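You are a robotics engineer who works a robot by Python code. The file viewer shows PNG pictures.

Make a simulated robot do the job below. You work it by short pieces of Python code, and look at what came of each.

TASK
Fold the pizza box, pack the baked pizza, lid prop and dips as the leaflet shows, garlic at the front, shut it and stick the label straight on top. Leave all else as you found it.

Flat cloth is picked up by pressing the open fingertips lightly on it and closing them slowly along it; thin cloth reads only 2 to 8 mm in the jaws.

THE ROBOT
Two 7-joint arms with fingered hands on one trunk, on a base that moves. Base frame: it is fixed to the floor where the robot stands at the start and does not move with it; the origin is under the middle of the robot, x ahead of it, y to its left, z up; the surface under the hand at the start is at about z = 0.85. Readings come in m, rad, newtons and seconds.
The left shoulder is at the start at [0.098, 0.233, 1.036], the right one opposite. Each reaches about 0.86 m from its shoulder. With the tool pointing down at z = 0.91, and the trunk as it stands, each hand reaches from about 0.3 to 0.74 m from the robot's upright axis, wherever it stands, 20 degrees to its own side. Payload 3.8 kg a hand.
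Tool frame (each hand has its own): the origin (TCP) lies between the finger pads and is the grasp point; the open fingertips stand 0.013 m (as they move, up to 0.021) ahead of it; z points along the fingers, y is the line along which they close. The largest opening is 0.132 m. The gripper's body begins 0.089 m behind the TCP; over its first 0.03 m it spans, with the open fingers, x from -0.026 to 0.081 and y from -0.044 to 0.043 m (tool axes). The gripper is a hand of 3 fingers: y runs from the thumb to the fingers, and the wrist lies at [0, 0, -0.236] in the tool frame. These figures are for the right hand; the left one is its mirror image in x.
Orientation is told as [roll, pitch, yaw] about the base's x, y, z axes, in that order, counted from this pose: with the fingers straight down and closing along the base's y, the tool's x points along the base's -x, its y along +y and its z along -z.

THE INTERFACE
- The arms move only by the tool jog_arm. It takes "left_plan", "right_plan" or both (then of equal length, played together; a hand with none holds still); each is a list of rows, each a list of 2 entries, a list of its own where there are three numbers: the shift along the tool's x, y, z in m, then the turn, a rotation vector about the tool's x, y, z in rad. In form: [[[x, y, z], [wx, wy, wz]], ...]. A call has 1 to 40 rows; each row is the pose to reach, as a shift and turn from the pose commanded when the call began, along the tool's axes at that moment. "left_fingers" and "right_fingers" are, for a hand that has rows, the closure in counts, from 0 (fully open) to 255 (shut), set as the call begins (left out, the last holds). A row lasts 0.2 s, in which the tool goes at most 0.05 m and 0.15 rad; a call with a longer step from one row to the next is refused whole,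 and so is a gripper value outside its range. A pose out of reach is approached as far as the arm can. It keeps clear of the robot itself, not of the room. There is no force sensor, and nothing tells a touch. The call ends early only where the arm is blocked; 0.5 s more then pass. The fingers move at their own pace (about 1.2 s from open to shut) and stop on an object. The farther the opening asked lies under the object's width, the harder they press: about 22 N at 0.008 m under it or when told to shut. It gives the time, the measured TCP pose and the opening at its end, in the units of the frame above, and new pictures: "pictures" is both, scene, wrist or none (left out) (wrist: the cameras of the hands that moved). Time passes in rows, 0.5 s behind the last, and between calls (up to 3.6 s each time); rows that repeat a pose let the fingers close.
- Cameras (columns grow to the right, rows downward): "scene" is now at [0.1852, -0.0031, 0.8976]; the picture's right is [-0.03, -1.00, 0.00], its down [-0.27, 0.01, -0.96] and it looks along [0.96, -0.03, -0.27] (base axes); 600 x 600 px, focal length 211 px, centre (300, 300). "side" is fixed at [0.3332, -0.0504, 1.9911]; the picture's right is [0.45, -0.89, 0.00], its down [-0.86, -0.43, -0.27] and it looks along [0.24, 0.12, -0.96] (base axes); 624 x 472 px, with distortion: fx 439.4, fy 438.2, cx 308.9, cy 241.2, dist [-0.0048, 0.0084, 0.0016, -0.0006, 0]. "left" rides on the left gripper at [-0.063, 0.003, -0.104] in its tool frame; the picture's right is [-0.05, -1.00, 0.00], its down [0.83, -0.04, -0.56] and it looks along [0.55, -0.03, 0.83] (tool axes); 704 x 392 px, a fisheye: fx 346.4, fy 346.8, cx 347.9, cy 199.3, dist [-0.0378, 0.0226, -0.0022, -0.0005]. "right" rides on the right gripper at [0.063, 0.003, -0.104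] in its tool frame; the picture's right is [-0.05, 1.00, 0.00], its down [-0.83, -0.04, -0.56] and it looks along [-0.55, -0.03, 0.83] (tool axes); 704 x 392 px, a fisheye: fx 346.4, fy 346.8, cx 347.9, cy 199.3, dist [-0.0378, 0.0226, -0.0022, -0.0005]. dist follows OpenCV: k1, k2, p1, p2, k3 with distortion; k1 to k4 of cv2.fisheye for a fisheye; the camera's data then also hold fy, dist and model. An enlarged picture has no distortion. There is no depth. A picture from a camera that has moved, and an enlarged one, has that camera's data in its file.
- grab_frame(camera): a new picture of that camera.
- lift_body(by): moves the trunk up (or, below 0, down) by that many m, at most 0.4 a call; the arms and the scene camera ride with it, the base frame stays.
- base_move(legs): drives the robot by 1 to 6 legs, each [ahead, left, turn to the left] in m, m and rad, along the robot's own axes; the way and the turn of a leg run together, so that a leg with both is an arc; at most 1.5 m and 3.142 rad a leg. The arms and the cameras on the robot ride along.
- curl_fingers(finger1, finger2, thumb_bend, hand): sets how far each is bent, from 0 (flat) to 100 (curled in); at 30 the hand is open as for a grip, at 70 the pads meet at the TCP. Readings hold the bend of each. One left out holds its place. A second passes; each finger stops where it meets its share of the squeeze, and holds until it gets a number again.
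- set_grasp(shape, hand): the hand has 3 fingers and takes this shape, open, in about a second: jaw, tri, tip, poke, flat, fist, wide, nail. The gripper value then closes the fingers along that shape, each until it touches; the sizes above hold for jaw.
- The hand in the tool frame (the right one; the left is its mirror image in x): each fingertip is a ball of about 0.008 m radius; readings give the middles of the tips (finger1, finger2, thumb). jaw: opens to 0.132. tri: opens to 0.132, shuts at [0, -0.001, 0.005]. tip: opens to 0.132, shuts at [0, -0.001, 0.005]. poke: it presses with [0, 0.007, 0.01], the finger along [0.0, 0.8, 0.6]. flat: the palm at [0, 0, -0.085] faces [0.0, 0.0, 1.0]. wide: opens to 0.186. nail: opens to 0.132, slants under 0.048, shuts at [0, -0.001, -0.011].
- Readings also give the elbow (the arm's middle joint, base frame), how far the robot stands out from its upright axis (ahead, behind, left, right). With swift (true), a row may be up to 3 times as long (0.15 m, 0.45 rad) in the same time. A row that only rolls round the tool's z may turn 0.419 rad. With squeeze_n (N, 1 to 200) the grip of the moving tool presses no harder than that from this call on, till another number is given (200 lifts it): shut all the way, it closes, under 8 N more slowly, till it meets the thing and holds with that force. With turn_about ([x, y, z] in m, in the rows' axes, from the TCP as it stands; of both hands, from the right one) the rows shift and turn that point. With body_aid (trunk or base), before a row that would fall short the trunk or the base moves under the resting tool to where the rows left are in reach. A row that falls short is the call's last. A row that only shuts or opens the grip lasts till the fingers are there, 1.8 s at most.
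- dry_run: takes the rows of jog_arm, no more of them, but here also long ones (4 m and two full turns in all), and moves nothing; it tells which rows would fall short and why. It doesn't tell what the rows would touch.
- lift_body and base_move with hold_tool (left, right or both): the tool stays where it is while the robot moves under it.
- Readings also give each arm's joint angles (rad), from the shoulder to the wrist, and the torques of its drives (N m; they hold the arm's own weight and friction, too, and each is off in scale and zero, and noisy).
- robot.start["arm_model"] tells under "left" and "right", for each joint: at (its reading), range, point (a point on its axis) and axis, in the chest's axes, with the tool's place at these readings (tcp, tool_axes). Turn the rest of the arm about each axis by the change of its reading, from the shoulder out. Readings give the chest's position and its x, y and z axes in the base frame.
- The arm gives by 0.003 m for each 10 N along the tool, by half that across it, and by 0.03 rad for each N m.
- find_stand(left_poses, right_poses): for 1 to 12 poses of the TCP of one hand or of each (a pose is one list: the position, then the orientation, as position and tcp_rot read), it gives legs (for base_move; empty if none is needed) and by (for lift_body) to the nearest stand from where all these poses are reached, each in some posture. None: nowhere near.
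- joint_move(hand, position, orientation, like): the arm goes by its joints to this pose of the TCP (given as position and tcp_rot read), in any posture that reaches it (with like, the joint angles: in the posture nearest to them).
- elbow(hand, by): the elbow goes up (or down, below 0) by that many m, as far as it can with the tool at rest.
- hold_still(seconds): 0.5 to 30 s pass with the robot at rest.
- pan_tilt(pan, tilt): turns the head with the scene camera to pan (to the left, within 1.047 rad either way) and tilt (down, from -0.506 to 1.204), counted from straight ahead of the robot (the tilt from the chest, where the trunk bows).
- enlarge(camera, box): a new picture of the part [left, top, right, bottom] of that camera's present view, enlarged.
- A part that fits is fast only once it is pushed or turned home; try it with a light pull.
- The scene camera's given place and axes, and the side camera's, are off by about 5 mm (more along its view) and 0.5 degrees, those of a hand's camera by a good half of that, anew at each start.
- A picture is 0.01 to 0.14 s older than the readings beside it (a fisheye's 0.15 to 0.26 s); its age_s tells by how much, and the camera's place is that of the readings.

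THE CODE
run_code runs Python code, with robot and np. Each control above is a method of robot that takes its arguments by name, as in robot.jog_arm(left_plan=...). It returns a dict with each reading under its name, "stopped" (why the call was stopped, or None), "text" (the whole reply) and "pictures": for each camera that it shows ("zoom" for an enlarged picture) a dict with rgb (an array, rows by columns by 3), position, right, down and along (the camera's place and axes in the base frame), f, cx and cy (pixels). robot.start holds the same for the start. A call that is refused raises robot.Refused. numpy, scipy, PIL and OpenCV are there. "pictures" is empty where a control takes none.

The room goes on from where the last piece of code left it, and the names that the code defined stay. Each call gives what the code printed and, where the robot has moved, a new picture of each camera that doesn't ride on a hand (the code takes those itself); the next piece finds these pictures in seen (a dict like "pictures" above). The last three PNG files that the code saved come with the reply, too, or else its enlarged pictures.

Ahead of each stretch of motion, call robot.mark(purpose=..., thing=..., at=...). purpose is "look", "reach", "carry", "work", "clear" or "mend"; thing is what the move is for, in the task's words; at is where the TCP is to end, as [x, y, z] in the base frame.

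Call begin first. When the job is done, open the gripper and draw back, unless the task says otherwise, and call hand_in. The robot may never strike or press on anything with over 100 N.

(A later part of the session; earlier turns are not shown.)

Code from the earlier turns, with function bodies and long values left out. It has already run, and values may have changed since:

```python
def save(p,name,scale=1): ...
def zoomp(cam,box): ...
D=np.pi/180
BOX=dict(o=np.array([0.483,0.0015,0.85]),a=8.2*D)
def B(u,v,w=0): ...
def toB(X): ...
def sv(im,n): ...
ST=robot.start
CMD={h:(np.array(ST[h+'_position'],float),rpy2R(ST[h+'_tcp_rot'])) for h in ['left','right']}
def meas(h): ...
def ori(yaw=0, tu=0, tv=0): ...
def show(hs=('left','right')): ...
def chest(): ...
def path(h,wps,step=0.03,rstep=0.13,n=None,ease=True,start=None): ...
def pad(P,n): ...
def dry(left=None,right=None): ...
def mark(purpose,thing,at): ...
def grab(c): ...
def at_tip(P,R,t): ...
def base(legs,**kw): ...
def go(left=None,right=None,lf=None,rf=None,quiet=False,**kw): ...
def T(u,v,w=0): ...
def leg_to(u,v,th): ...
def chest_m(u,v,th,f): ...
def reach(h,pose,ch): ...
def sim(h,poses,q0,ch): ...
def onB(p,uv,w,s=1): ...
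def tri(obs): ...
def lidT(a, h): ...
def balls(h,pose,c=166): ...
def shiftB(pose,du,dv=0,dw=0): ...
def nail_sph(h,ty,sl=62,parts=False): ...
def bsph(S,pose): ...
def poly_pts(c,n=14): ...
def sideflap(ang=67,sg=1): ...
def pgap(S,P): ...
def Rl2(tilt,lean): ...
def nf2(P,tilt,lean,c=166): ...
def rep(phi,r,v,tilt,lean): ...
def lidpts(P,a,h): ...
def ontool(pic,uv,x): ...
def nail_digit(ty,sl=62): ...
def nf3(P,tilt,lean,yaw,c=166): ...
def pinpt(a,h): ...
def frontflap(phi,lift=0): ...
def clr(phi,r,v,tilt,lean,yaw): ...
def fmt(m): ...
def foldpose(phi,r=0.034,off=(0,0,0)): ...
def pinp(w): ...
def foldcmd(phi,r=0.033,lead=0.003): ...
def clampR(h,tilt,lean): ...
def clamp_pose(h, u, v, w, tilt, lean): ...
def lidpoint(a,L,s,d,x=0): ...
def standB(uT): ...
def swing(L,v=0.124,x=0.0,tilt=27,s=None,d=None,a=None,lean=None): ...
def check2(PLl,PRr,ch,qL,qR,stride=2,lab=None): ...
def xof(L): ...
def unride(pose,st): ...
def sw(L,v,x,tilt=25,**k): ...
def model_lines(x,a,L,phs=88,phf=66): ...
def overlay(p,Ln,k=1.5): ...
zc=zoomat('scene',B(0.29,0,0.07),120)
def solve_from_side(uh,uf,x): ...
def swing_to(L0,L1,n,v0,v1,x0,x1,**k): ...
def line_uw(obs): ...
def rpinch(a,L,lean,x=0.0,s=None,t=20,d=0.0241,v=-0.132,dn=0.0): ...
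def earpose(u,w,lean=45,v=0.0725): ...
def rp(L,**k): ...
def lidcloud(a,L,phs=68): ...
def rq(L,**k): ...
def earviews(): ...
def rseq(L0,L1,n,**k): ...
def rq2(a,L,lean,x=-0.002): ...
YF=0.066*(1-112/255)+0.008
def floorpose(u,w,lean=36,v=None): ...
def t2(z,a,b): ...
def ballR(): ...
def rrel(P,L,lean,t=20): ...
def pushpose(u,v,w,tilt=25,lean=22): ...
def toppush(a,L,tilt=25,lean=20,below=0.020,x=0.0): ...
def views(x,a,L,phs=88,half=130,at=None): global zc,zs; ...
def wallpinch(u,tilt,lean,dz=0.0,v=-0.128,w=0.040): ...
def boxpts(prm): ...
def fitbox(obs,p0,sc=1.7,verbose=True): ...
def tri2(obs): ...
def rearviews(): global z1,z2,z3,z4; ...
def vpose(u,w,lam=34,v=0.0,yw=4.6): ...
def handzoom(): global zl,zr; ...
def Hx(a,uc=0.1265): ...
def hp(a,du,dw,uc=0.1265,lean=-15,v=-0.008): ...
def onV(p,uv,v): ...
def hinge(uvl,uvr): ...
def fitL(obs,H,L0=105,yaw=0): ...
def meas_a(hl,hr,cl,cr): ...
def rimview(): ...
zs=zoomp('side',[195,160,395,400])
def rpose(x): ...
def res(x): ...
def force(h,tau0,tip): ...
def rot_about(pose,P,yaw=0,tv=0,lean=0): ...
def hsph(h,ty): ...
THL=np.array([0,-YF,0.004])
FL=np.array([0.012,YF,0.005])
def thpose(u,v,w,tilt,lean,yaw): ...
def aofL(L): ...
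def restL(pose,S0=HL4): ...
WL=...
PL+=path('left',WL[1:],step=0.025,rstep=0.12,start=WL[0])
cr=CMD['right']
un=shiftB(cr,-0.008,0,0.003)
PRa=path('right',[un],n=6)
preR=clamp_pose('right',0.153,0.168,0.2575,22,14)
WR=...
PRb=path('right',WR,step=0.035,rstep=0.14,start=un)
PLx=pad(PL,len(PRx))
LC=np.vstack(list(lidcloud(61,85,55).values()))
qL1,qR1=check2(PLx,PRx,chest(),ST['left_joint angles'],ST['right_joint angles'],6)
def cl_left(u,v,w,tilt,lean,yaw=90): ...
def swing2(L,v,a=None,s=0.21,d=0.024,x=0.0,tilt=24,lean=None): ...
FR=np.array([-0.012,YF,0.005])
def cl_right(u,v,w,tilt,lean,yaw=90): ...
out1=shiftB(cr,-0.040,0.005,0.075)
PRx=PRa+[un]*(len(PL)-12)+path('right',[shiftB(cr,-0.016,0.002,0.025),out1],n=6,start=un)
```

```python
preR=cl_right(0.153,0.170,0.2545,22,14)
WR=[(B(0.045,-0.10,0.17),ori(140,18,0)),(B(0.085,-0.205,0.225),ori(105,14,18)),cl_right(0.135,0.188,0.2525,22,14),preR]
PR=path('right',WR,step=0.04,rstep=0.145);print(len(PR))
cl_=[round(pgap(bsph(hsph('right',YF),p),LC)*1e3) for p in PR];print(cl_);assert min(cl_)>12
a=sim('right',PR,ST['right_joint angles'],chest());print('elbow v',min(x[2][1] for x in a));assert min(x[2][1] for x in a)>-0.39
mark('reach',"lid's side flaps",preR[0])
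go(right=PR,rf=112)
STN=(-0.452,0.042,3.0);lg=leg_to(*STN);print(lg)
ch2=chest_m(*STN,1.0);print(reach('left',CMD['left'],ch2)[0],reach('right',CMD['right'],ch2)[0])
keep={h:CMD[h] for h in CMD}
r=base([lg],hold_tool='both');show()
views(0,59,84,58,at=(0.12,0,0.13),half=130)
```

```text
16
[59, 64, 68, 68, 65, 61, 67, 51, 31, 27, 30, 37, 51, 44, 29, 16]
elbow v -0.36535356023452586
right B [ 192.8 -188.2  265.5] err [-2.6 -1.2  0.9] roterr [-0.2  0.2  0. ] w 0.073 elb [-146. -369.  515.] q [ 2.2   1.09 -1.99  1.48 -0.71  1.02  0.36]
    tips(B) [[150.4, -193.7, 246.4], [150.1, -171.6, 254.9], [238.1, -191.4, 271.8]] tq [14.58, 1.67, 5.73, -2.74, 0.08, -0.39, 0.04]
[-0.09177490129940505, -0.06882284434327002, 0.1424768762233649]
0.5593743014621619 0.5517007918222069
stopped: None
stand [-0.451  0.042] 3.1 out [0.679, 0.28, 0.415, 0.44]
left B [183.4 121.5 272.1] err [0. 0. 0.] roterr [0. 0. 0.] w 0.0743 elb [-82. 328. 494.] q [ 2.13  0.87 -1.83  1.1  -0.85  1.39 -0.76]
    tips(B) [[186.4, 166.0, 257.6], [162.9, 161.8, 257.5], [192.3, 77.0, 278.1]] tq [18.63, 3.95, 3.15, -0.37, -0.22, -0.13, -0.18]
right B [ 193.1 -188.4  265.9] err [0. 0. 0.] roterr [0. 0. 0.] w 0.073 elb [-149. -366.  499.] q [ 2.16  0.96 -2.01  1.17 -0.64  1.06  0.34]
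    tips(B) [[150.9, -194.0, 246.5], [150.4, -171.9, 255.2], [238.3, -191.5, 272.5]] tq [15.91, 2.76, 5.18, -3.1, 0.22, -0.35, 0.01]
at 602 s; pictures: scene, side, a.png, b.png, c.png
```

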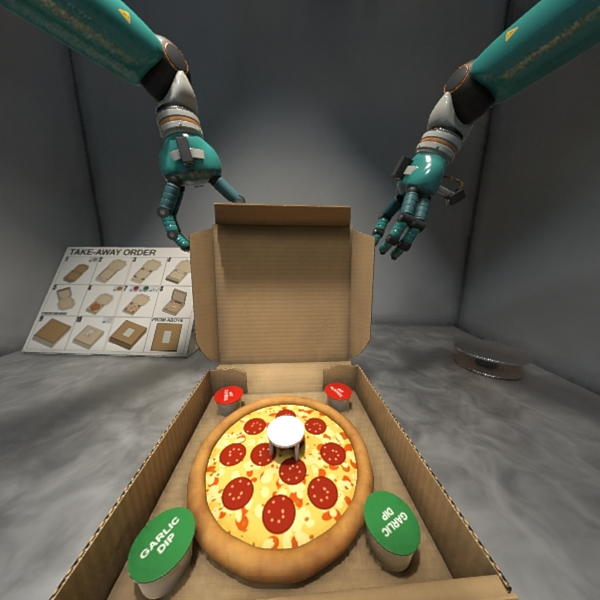

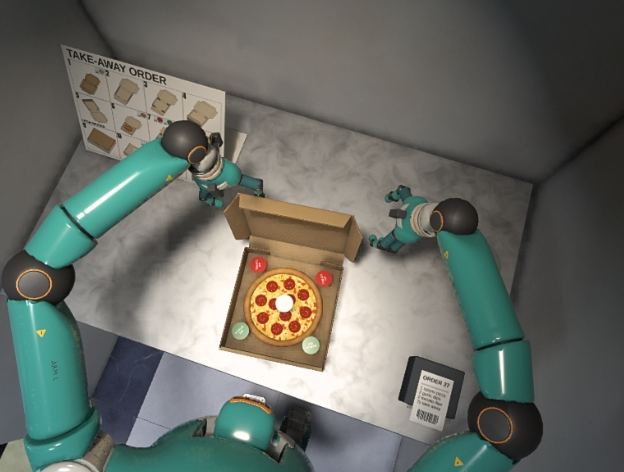

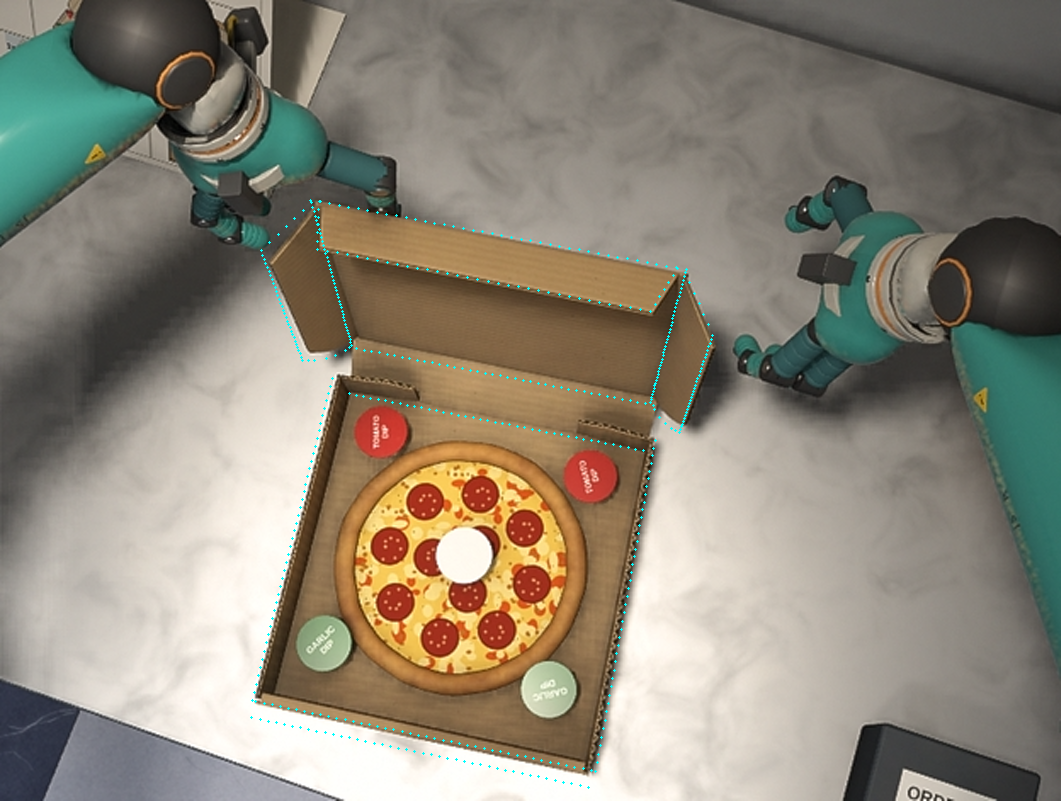

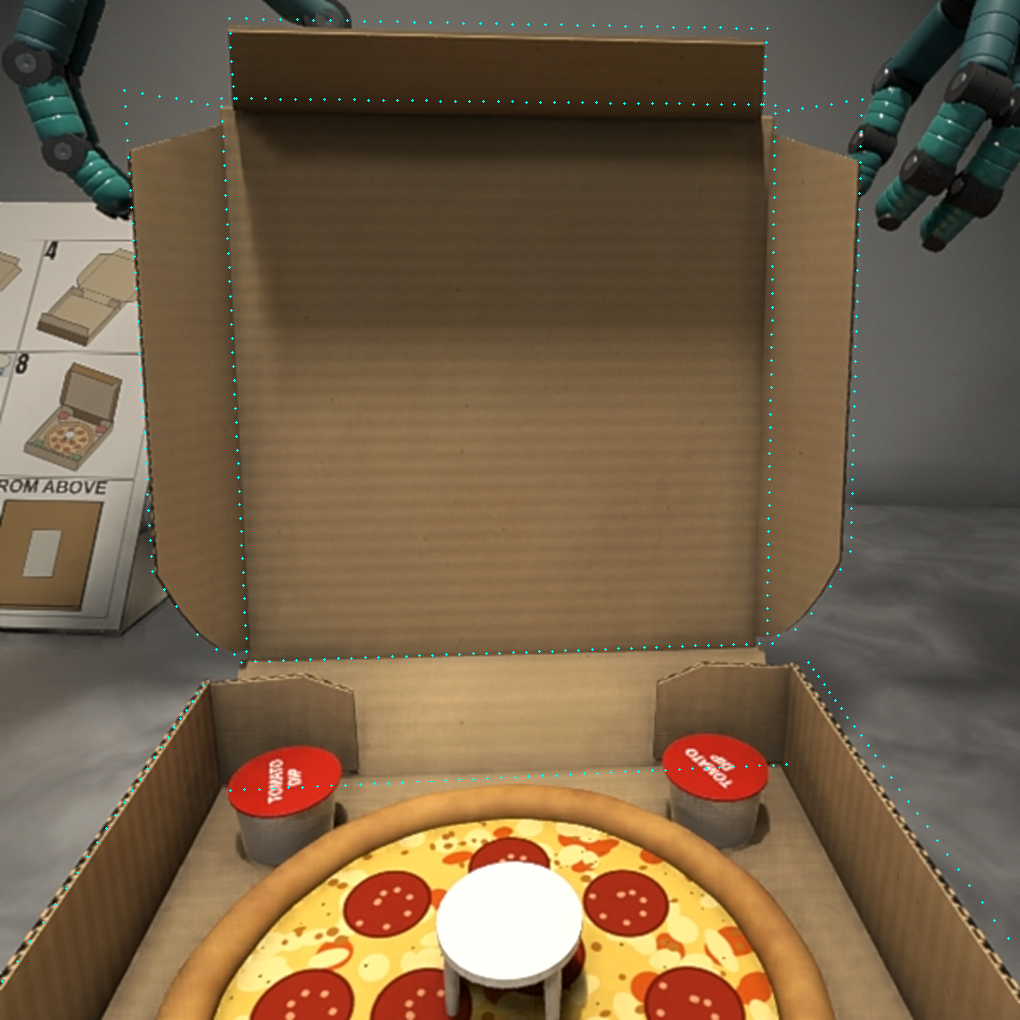

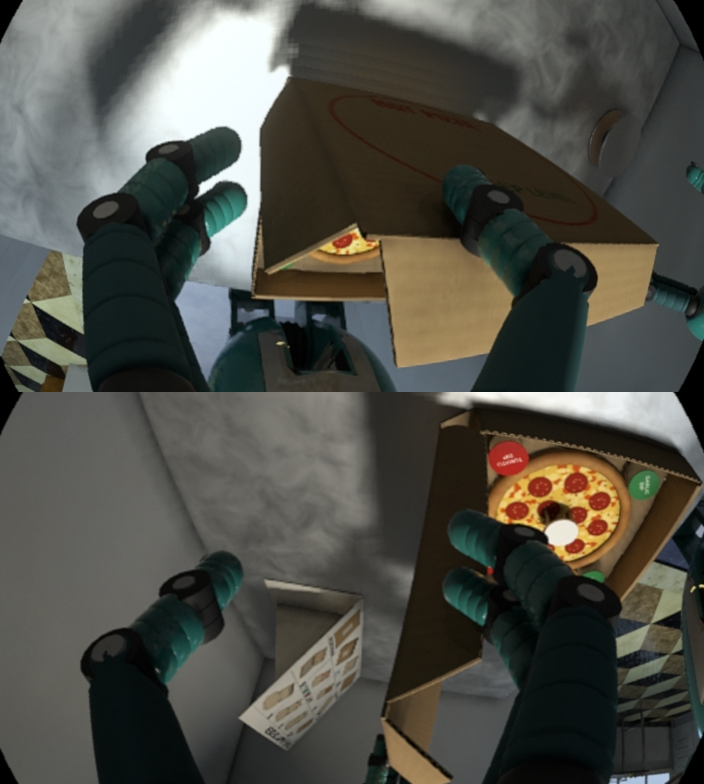

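```python
pl,pr=grab('left'),grab('right')
zl=zoomp('left',[200,130,440,330]);zr=zoomp('right',[340,160,560,380]);zs2=zoomp('side',[210,180,380,270]);
sv(np.hstack([zl['rgb'],zr['rgb']]),'a.png');save(zs2,'b.png',2.0);print(zl['rgb'].shape,zs2['rgb'].shape)
```

```text
(704, 704, 3) (471, 624, 3)
at 602 s; pictures: a.png, b.png
```

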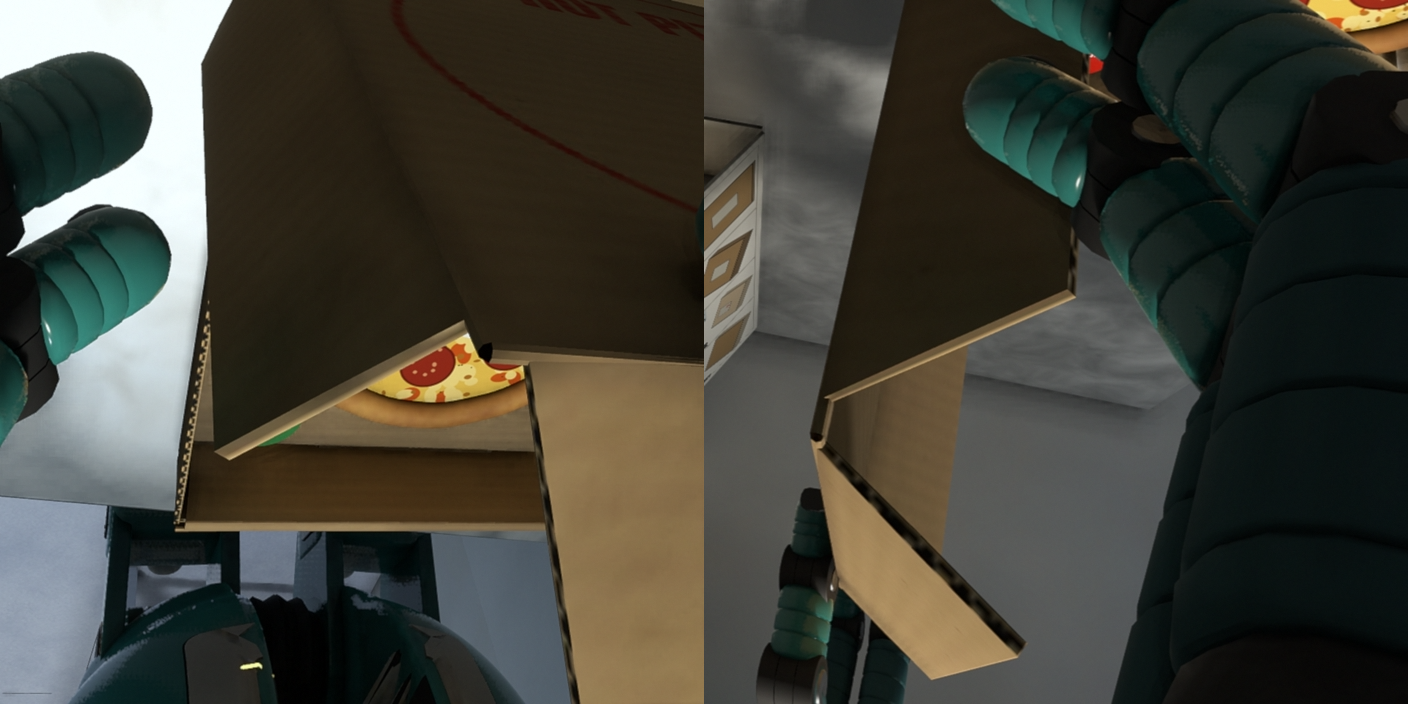

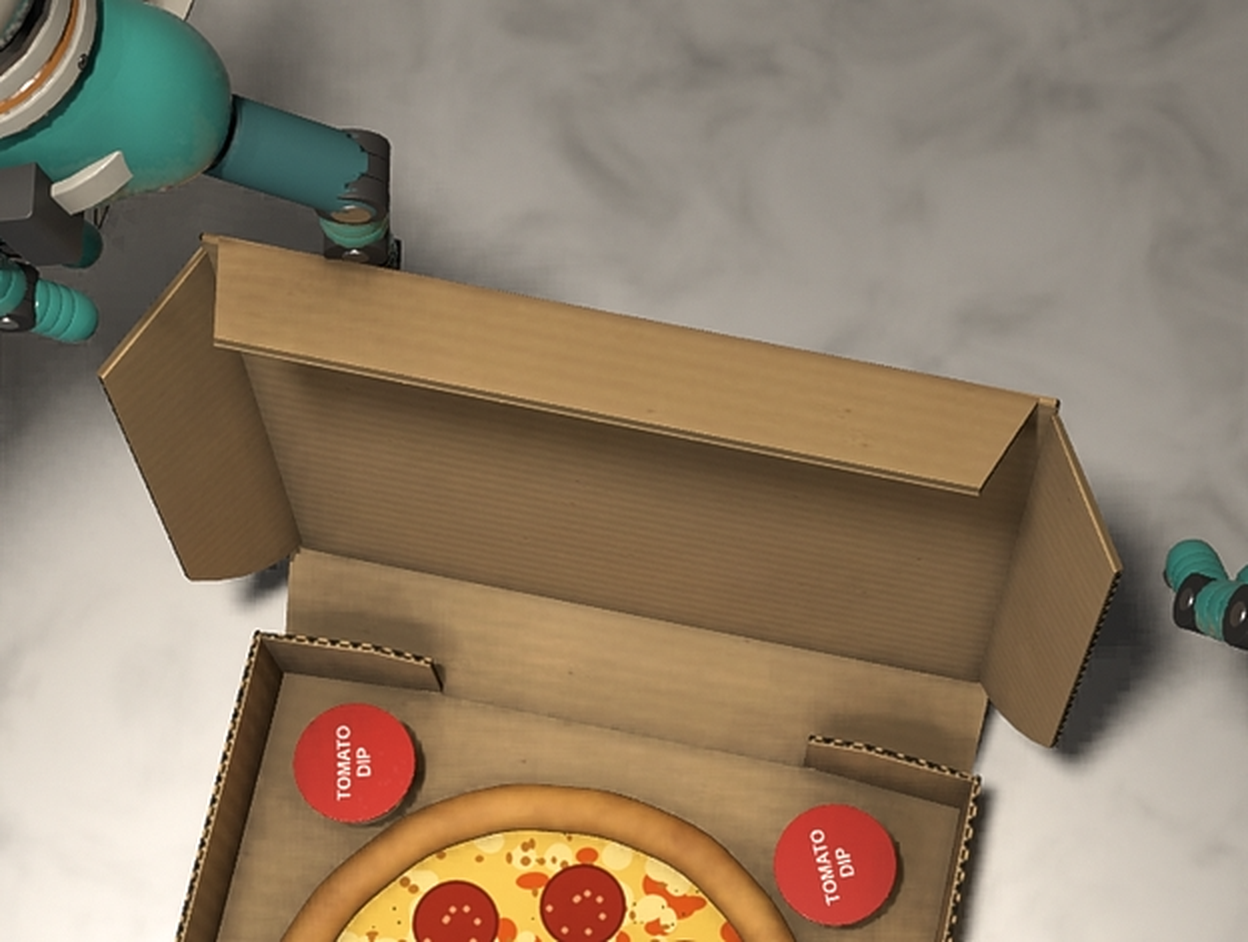

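```python
A=lambda *x:np.array(x,float)
print('L far',tri([(zl,A(222,455)),(zs2,A(101,377)/2),(zc,A(131,152)/1.7)]),'L root',tri([(zl,A(465,327)),(zs2,A(207,250)/2),(zc,A(222,124)/1.7)]),'FL',tri([(zl,A(492,352)),(zs2,A(203,237)/2)]))
print('R far',tri([(zr,A(1073-704,293)),(zs2,A(1119,571)/2),(zc,A(859,162)/1.7)]),'R root',tri([(zr,A(829-704,398)),(zs2,A(1056,414)/2),(zc,A(777,136)/1.7)]),'FR',tri([(zr,A(816-704,438)),(zs2,A(1057,404)/2)]))
print('L far wrist+side',tri([(zl,A(222,455)),(zs2,A(101,377)/2)]),'wrist+scene',tri([(zl,A(222,455)),(zc,A(131,152)/1.7)]))
print('R far wrist+side',tri([(zr,A(1073-704,293)),(zs2,A(1119,571)/2)]),'wrist+scene',tri([(zr,A(1073-704,293)),(zc,A(859,162)/1.7)]))
print('wall ends',onB(zs2,(258,633),0.054,2).round(4),onB(zs2,(977,777),0.054,2).round(4),'rim',onB(zs,(256,701),0.058,1.7).round(4),onB(zs,(589,773),0.058,1.7).round(4))
# where the side camera puts the two active fingertips
for h,t,uv in (('left',FL,(72,316)),('right',FR,(1192,566))):
    p,R=meas(h);X=toB(p+R@t);print(h,X.round(4),onB(zs2,uv,X[2],2).round(4))
```

```text
L far (array([0.142 , 0.1446, 0.2739]), array([0.002 , 0.0018, 0.0016])) L root (array([0.1796, 0.1207, 0.2893]), array([0.002 , 0.0023, 0.0016])) FL (array([0.1813, 0.1199, 0.2983]), array([0.001, 0.001]))
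R far (array([ 0.1415, -0.1486,  0.2719]), array([0.0028, 0.0027, 0.0028])) R root (array([ 0.179 , -0.1237,  0.2873]), array([0.0024, 0.0018, 0.0022])) FR (array([ 0.1791, -0.1243,  0.297 ]), array([0.0007, 0.0007]))
L far wrist+side (array([0.1424, 0.1442, 0.2765]), array([0.0013, 0.0013])) wrist+scene (array([0.138 , 0.1442, 0.2723]), array([0.0007, 0.0007]))
R far wrist+side (array([ 0.1409, -0.151 ,  0.2741]), array([0.0018, 0.0018])) wrist+scene (array([ 0.1378, -0.1443,  0.2703]), array([0.0001, 0.0001]))
wall ends [0.1303 0.126  0.054 ] [ 0.1282 -0.1294  0.054 ] rim [-0.129   0.1273  0.058 ] [-0.1315 -0.1273  0.058 ]
left [0.1633 0.1613 0.2576] [0.1652 0.1609 0.2576]
right [ 0.1506 -0.1716  0.2557] [ 0.1539 -0.172   0.2557]
at 602 s; pictures: none, as the robot has not moved
```

```python
BOX['o']=B(-0.001,-0.002,0)
PLt=lidpoint(59,85,0.21,0.019);PRt=lidpoint(59,85,0.21,0.028);print(PLt,PRt)
cl=CMD['left'];bl=toB(cl[0]+cl[1]@FL);print(bl.round(4))
L1=at_tip(B(PLt[0],0.1315,0.2565),ori(15,2,-12),FL);print('thumb',toB(L1[0]+L1[1]@THL).round(4))
R1=cl_right(PRt[0],0.1365,0.2555,22,14)
PL=path('left',[(shiftB(cl,PLt[0]-bl[0],-0.012,0)[0],cl[1]),L1],n=8);PR=path('right',[shiftB(CMD['right'],PRt[0]-0.1516,0.014,0),R1],n=8)
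mark('work',"lid's side flaps",R1[0])
go(left=PL,right=PR);print(ST['left_fingertips'])
views(0,59,85,72,at=(0.12,0,0.14),half=120)
```

```text
[0.15618706 0.25764388] [0.14722131 0.25842828]
[0.1643 0.1633 0.2576]
thumb [0.191  0.0499 0.2761]
left B [178.4  95.2 270.2] err [-0.8  2.  -0.4] roterr [ 0.4  0.2 -0. ] w 0.0754 elb [-77. 311. 494.] q [ 2.14  0.82 -1.83  1.09 -0.84  1.38 -0.64]
    tips(B) [[178.1, 139.9, 256.1], [153.9, 136.0, 255.3], [190.5, 51.3, 275.6]] tq [19.17, 2.95, 3.92, -0.24, 0.24, -0.64, -0.09]
right B [ 189.3 -153.4  264.7] err [-0.4  0.1 -0.9] roterr [-0.1 -0.2 -0.1] w 0.0732 elb [-146. -350.  505.] q [ 2.19  0.92 -2.01  1.22 -0.66  1.02  0.42]
    tips(B) [[147.0, -158.8, 245.3], [146.7, -136.7, 253.9], [234.5, -156.7, 271.3]] tq [16.67, 1.55, 5.92, -2.78, 0.64, -0.51, 0.14]
[[-0.0116, 0.0452, 0.0048], [0.0128, 0.0479, 0.0056], [-0.0001, -0.0456, 0.0039]]
at 605 s; pictures: scene, side, a.png, b.png, c.png
```

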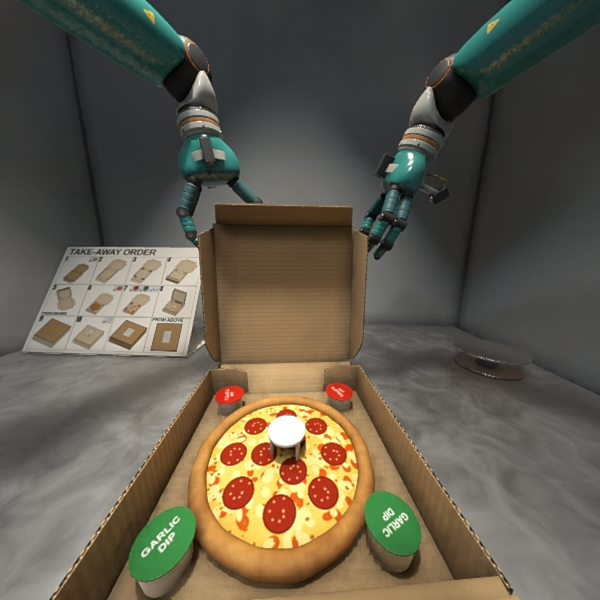

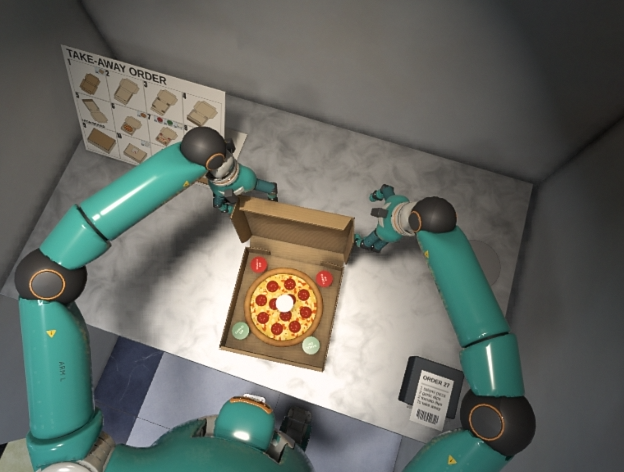

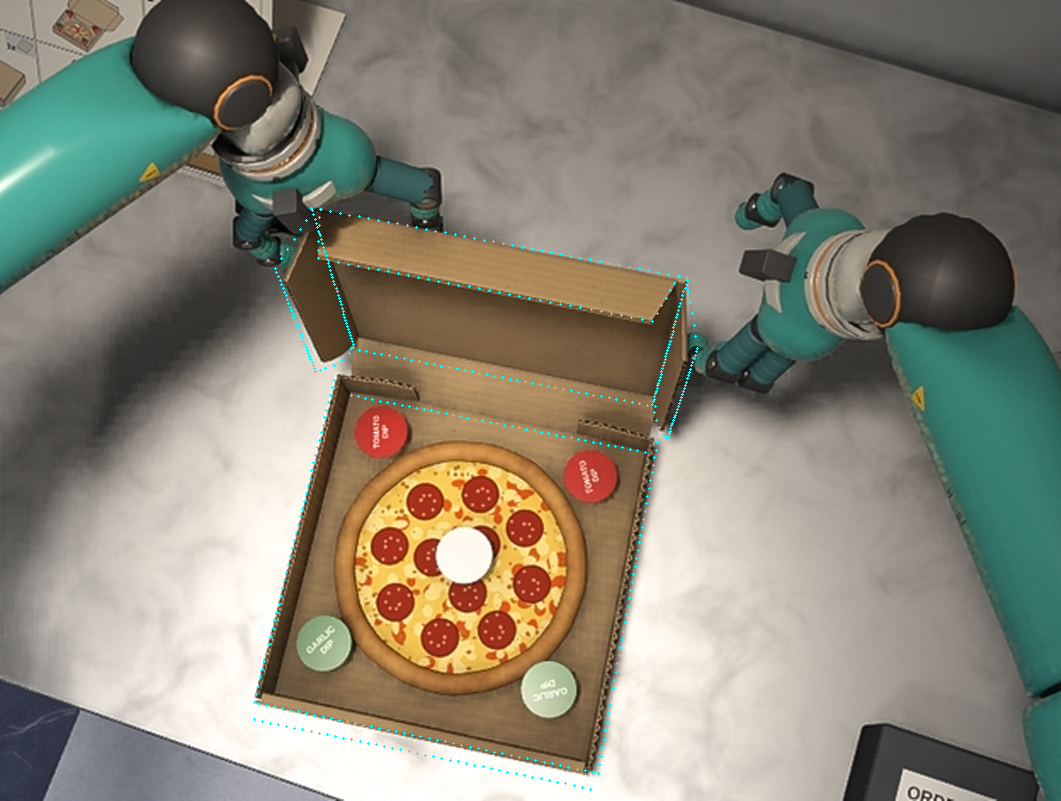

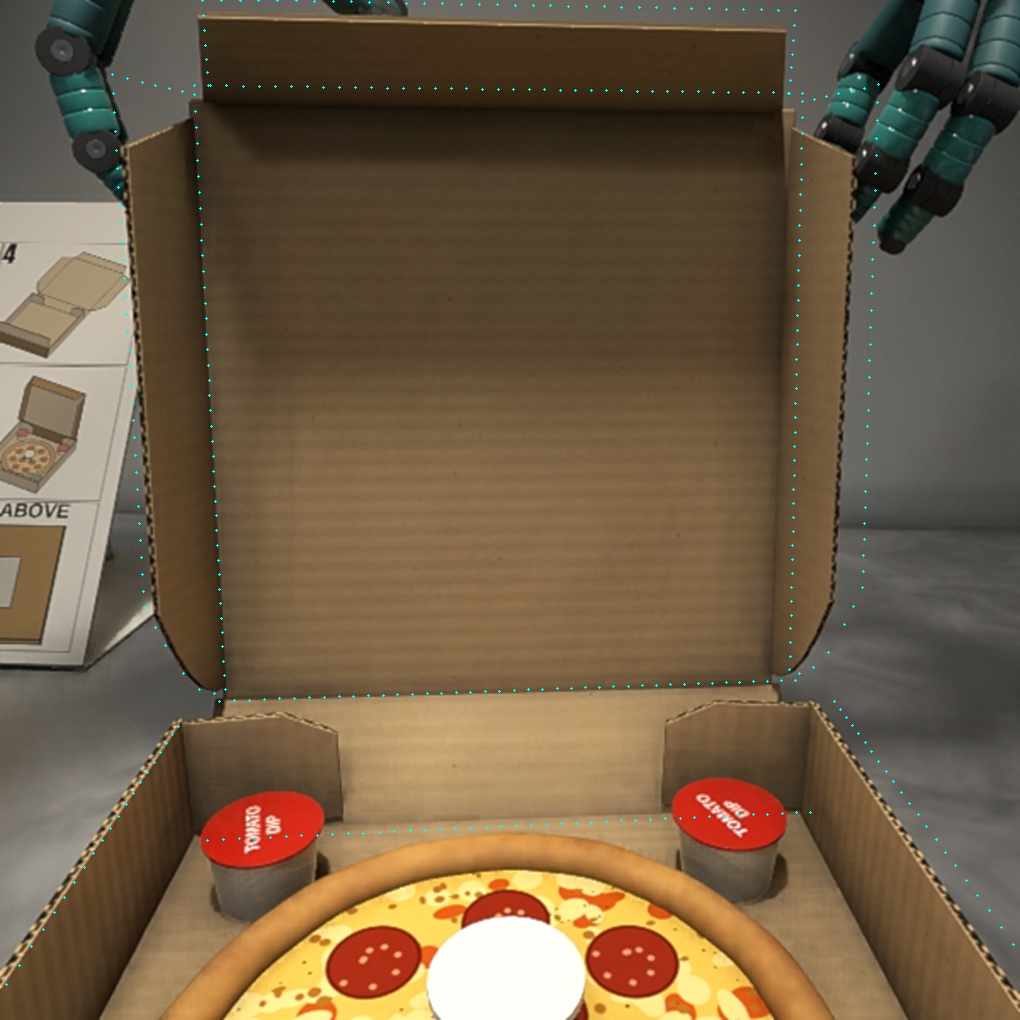

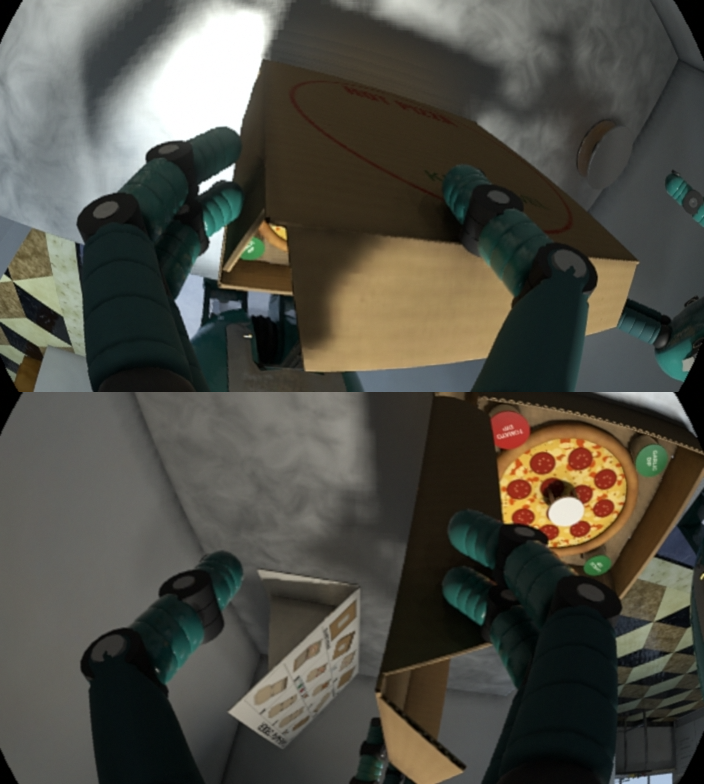

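```python
def swing3(L,v,a,yawL=90,dL=0.029,dR=0.028,s=0.209,x=0.0,tiltL=24,leanL=None):
    ln=np.interp(L,[85,110,140,168],[14,14,10,2])
    P=lidpoint(a,L,s,dL,x);Q=lidpoint(a,L,s,dR,x)
    return cl_left(P[0],v,P[1],tiltL,ln if leanL is None else leanL,yawL),cl_right(Q[0],v,Q[1],23,ln)
N=16;PL=[];PR=[]
for i in range(1,N+1):
    t=i/N;e=t-0.6*np.sin(2*np.pi*t)/(2*np.pi)
    tv=min(1,i/4);tr=np.clip((i-2)/(N-2),0,1);tr=tr-0.4*np.sin(2*np.pi*tr)/(2*np.pi)
    L=85+22*e;a=59+18*e
    l,_=swing3(L,0.1315+(0.1245-0.1315)*tv,a,15+75*tr,0.019+0.009*tr,tiltL=12+12*tr,leanL=2+12*tr)
    _,r_=swing3(L,0.1365+(0.126-0.1365)*tv,a)
    PL.append(l);PR.append(r_)
print(np.linalg.norm(PL[0][0]-CMD['left'][0]),np.linalg.norm(PR[0][0]-CMD['right'][0]));dry(left=PL,right=PR)
mark('work','lid of the pizza box',PR[-1][0])
go(left=PL,right=PR);print(ST['left_fingertips'],ST['right_fingertips'])
views(0,77,107,94,at=(0.10,0,0.14),half=150)
```

```text
0.003118856571894414 0.003956517435535891
dry: every row is in reach
left B [ 94.8 143.2 253.7] err [-0.9  1.4 -0.6] roterr [0.1 0.  0.1] w 0.0736 elb [-171.  433.  545.] q [ 2.43  1.27 -2.18  1.88 -0.88  0.78  0.83]
    tips(B) [[52.1, 147.4, 234.8], [54.3, 125.7, 244.5], [140.0, 146.4, 260.3]] tq [14.41, -2.22, 4.73, -0.38, 0.3, -0.83, -0.05]
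right B [  96.  -142.1  253.4] err [ 0.3  1.1 -1.2] roterr [-0.3  0.2  0.3] w 0.0743 elb [-202. -396.  541.] q [ 2.36  1.13 -2.12  1.72 -0.75  0.83  0.62]
    tips(B) [[53.6, -147.5, 234.2], [53.6, -125.0, 242.9], [141.2, -145.2, 259.6]] tq [13.75, -0.57, 6.91, -2.68, 0.71, -0.83, 0.21]
[[-0.0116, 0.0452, 0.0048], [0.0122, 0.0431, 0.0052], [-0.0001, -0.0456, 0.0039]] [[0.0122, 0.0449, 0.0051], [-0.0119, 0.045, 0.0058], [0.0006, -0.0456, 0.004]]
at 609 s; pictures: scene, side, a.png, b.png, c.png
```

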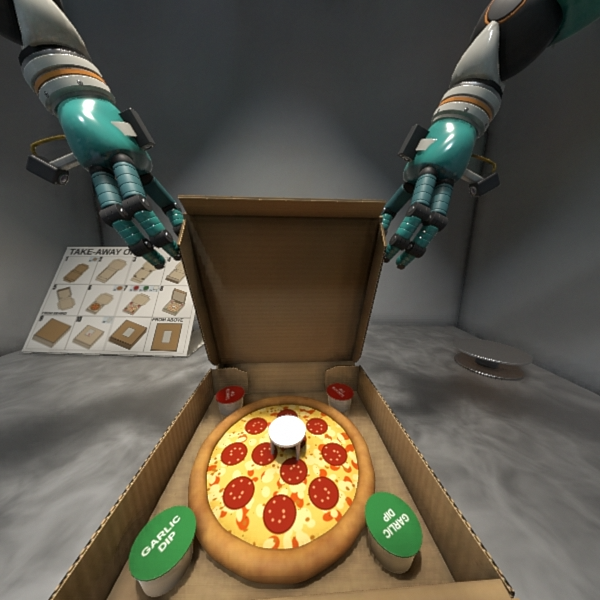

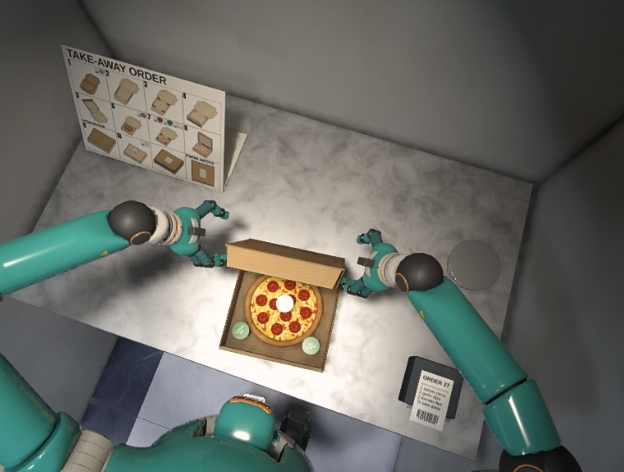

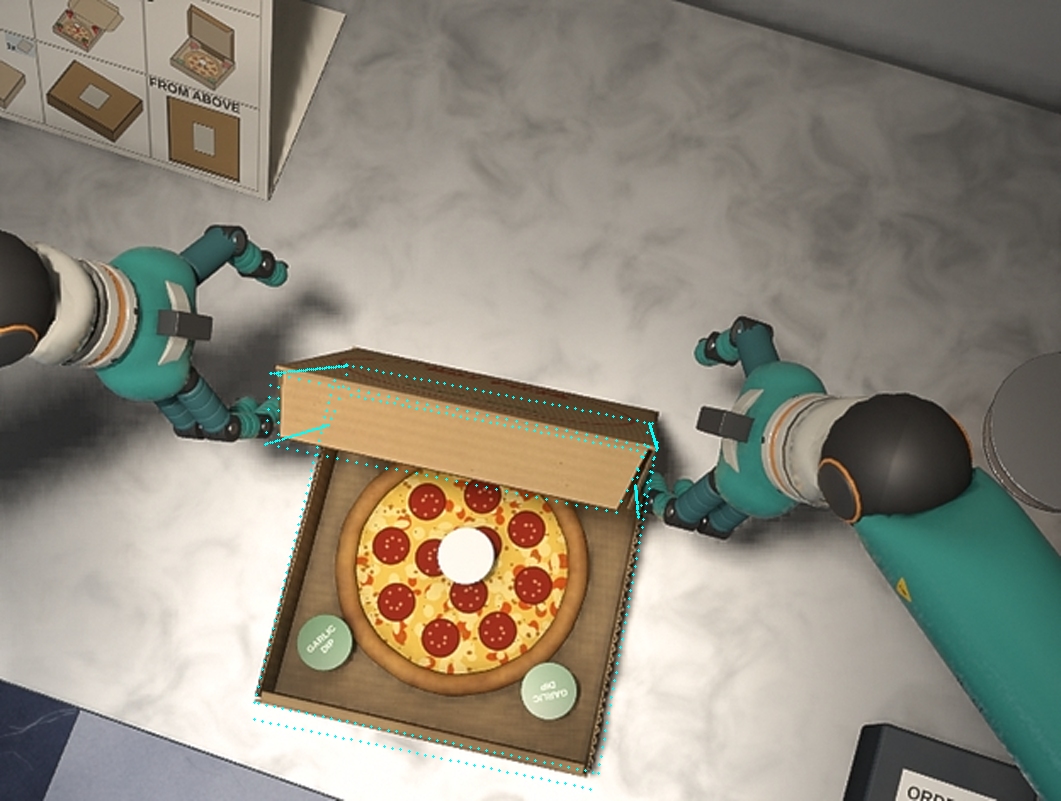

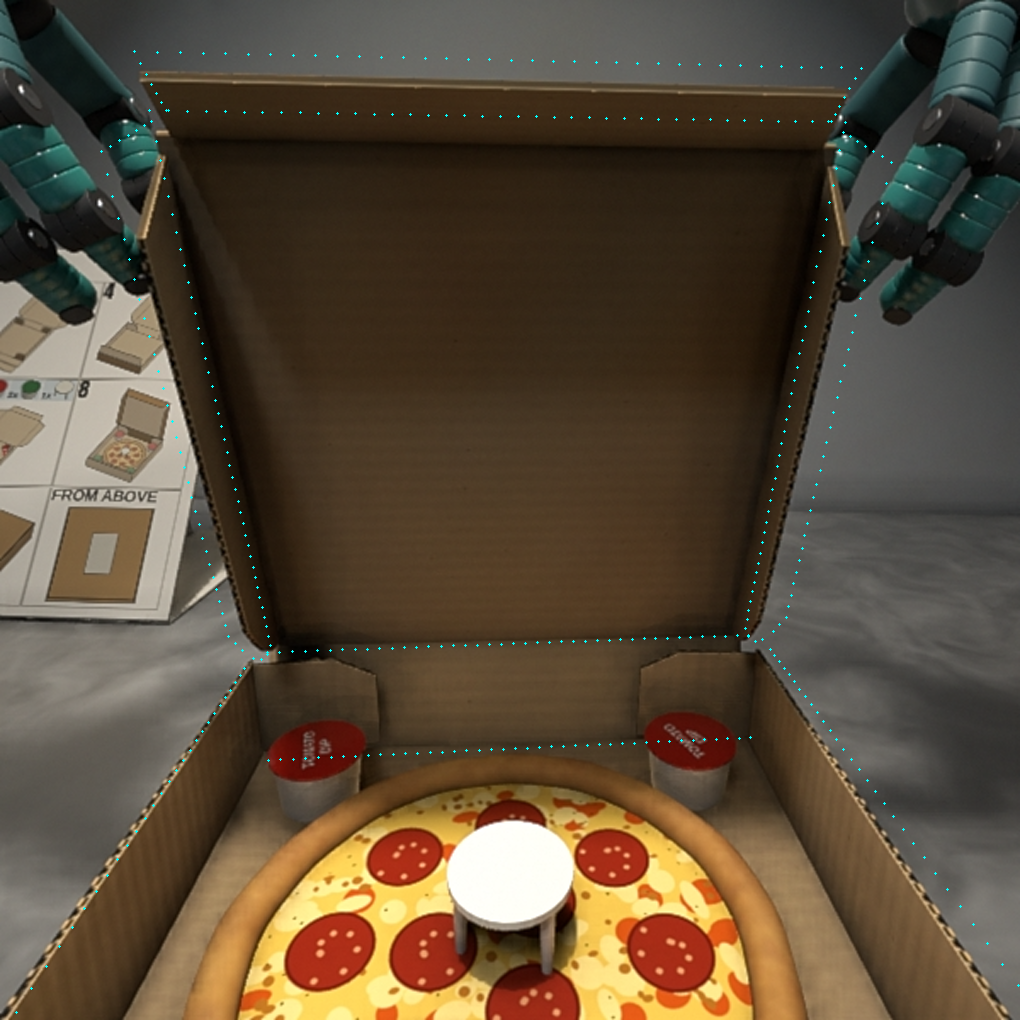

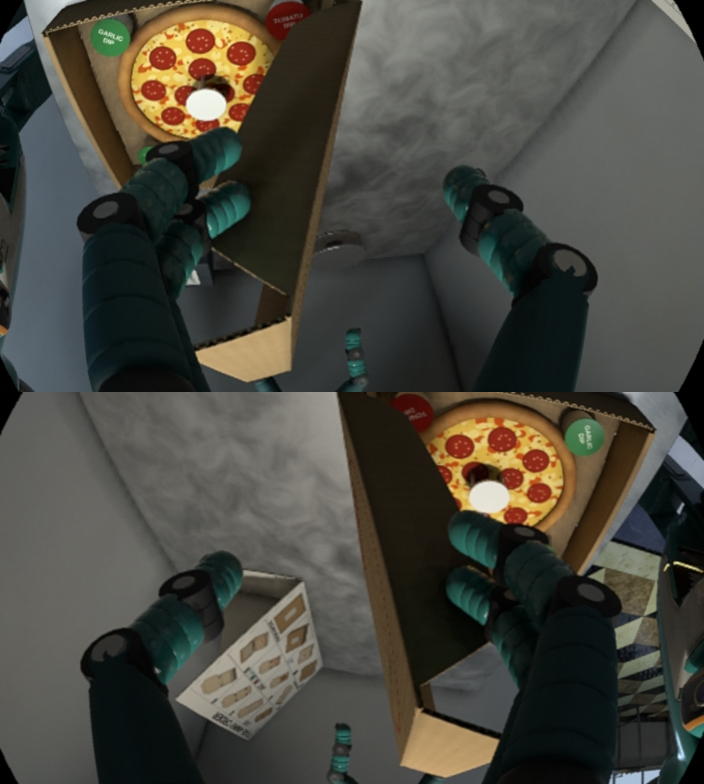

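```python
def Hfromside(pts,pic,sc,uc=0.1305):
    # hinge corner seen by the side camera, on the circle round the rear crease
    out=[]
    for uv in pts:
        best=min((abs(np.hypot(onB(pic,uv,w,sc)[0]-uc,w-0.002)-0.0555),w) for w in np.arange(0.03,0.0576,0.0002));X=onB(pic,uv,best[1],sc);out.append((np.degrees(np.arctan2(X[2]-0.002,X[0]-uc)).round(1),X.round(4)))
    return out
print(Hfromside([(354,349),(659,412)],zs,1.7))
print('rim',onB(zs,(256,701),0.058,1.7).round(4),onB(zs,(589,773),0.058,1.7).round(4))
pl,pr=grab('left'),grab('right')
FLc=tri([(pl,A(292,316)),(zs,A(277,367)/1.7),(zc,A(157,131)/1.7)]);FRc=tri([(pr,A(416,707-392)),(zs,A(651,447)/1.7),(zc,A(835,147)/1.7)]);print(FLc,FRc)
F_=(FLc[0]+FRc[0])/2
for aa in (66,70,74):
    H=Hx(aa,0.129);L=np.degrees(np.arctan2(F_[2]-H[1],F_[0]-H[0]));e=A(np.cos(L*D),np.sin(L*D));n=A(-e[1],e[0])
    o=[]
    for h,t in (('left',FL),('right',FR)):
        p,R=meas(h);X=toB(p+R@t)[[0,2]]-H;o.append((round(X@e,4),round(X@n,4)))
    print(aa,round(L,1),round(np.hypot(F_[2]-H[1],F_[0]-H[0]),4),o)
```

```text
[(63.0, array([0.1557, 0.1216, 0.0514])), (67.9, array([ 0.1513, -0.1292,  0.0534]))]
rim [-0.128   0.1293  0.058 ] [-0.1305 -0.1253  0.058 ]
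(array([0.0709, 0.1208, 0.2909]), array([0.0022, 0.0025, 0.0015])) (array([ 0.068 , -0.1195,  0.2887]), array([0.0015, 0.0007, 0.0014]))
66 108.9 0.252 [(0.2144, 0.0309), (0.2135, 0.0301)]
70 108.2 0.2496 [(0.2116, 0.0305), (0.2107, 0.0297)]
74 107.5 0.2474 [(0.209, 0.03), (0.2082, 0.0292)]
at 609 s; pictures: none, as the robot has not moved
```

```python
def swingseg(k0,k1,N,v=(0.1255,0.1265),s=0.2135):
    PL=[];PR=[]
    for i in range(1,N+1):
        t=i/N;e=t-0.6*np.sin(2*np.pi*t)/(2*np.pi);L,a,x=np.array(k0)+(np.array(k1)-np.array(k0))*e
        PL.append(swing3(L,v[0],a,dL=0.0305,s=s,x=x)[0]);PR.append(swing3(L,v[1],a,dR=0.030,s=s-0.0005,x=x)[1])
    return PL,PR
PL,PR=swingseg((109,67,0),(124,84,0),9)
print(np.linalg.norm(PL[0][0]-CMD['left'][0]),np.linalg.norm(PR[0][0]-CMD['right'][0]))
go(left=PL,right=PR)
views(0,82,124,100,at=(0.08,0,0.10),half=130)
```

```text
0.00606005204741027 0.005710560015048988
left B [ 31.8 142.9 220.8] err [-1.2  0.6 -1.6] roterr [ 0.4 -0.2 -0.2] w 0.0749 elb [-187.  463.  524.] q [ 2.39  1.39 -2.13  2.13 -1.09  0.75  1.04]
    tips(B) [[-11.3, 148.0, 203.0], [-11.4, 125.5, 211.7], [77.2, 145.1, 226.2]] tq [12.39, -1.66, 4.66, 0.26, -0.07, -0.92, -0.13]
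right B [  34.7 -143.   221.7] err [ 1.1  0.1 -0.8] roterr [ 0.2 -0.1 -0.1] w 0.0736 elb [-226. -417.  546.] q [ 2.42  1.22 -2.22  1.98 -0.84  0.7   0.73]
    tips(B) [[-8.1, -148.5, 203.5], [-8.1, -127.2, 212.7], [80.1, -145.9, 226.8]] tq [11.95, -1.59, 6.16, -2.19, 0.48, -0.67, 0.14]
at 611 s; pictures: scene, side, a.png, b.png, c.png
```

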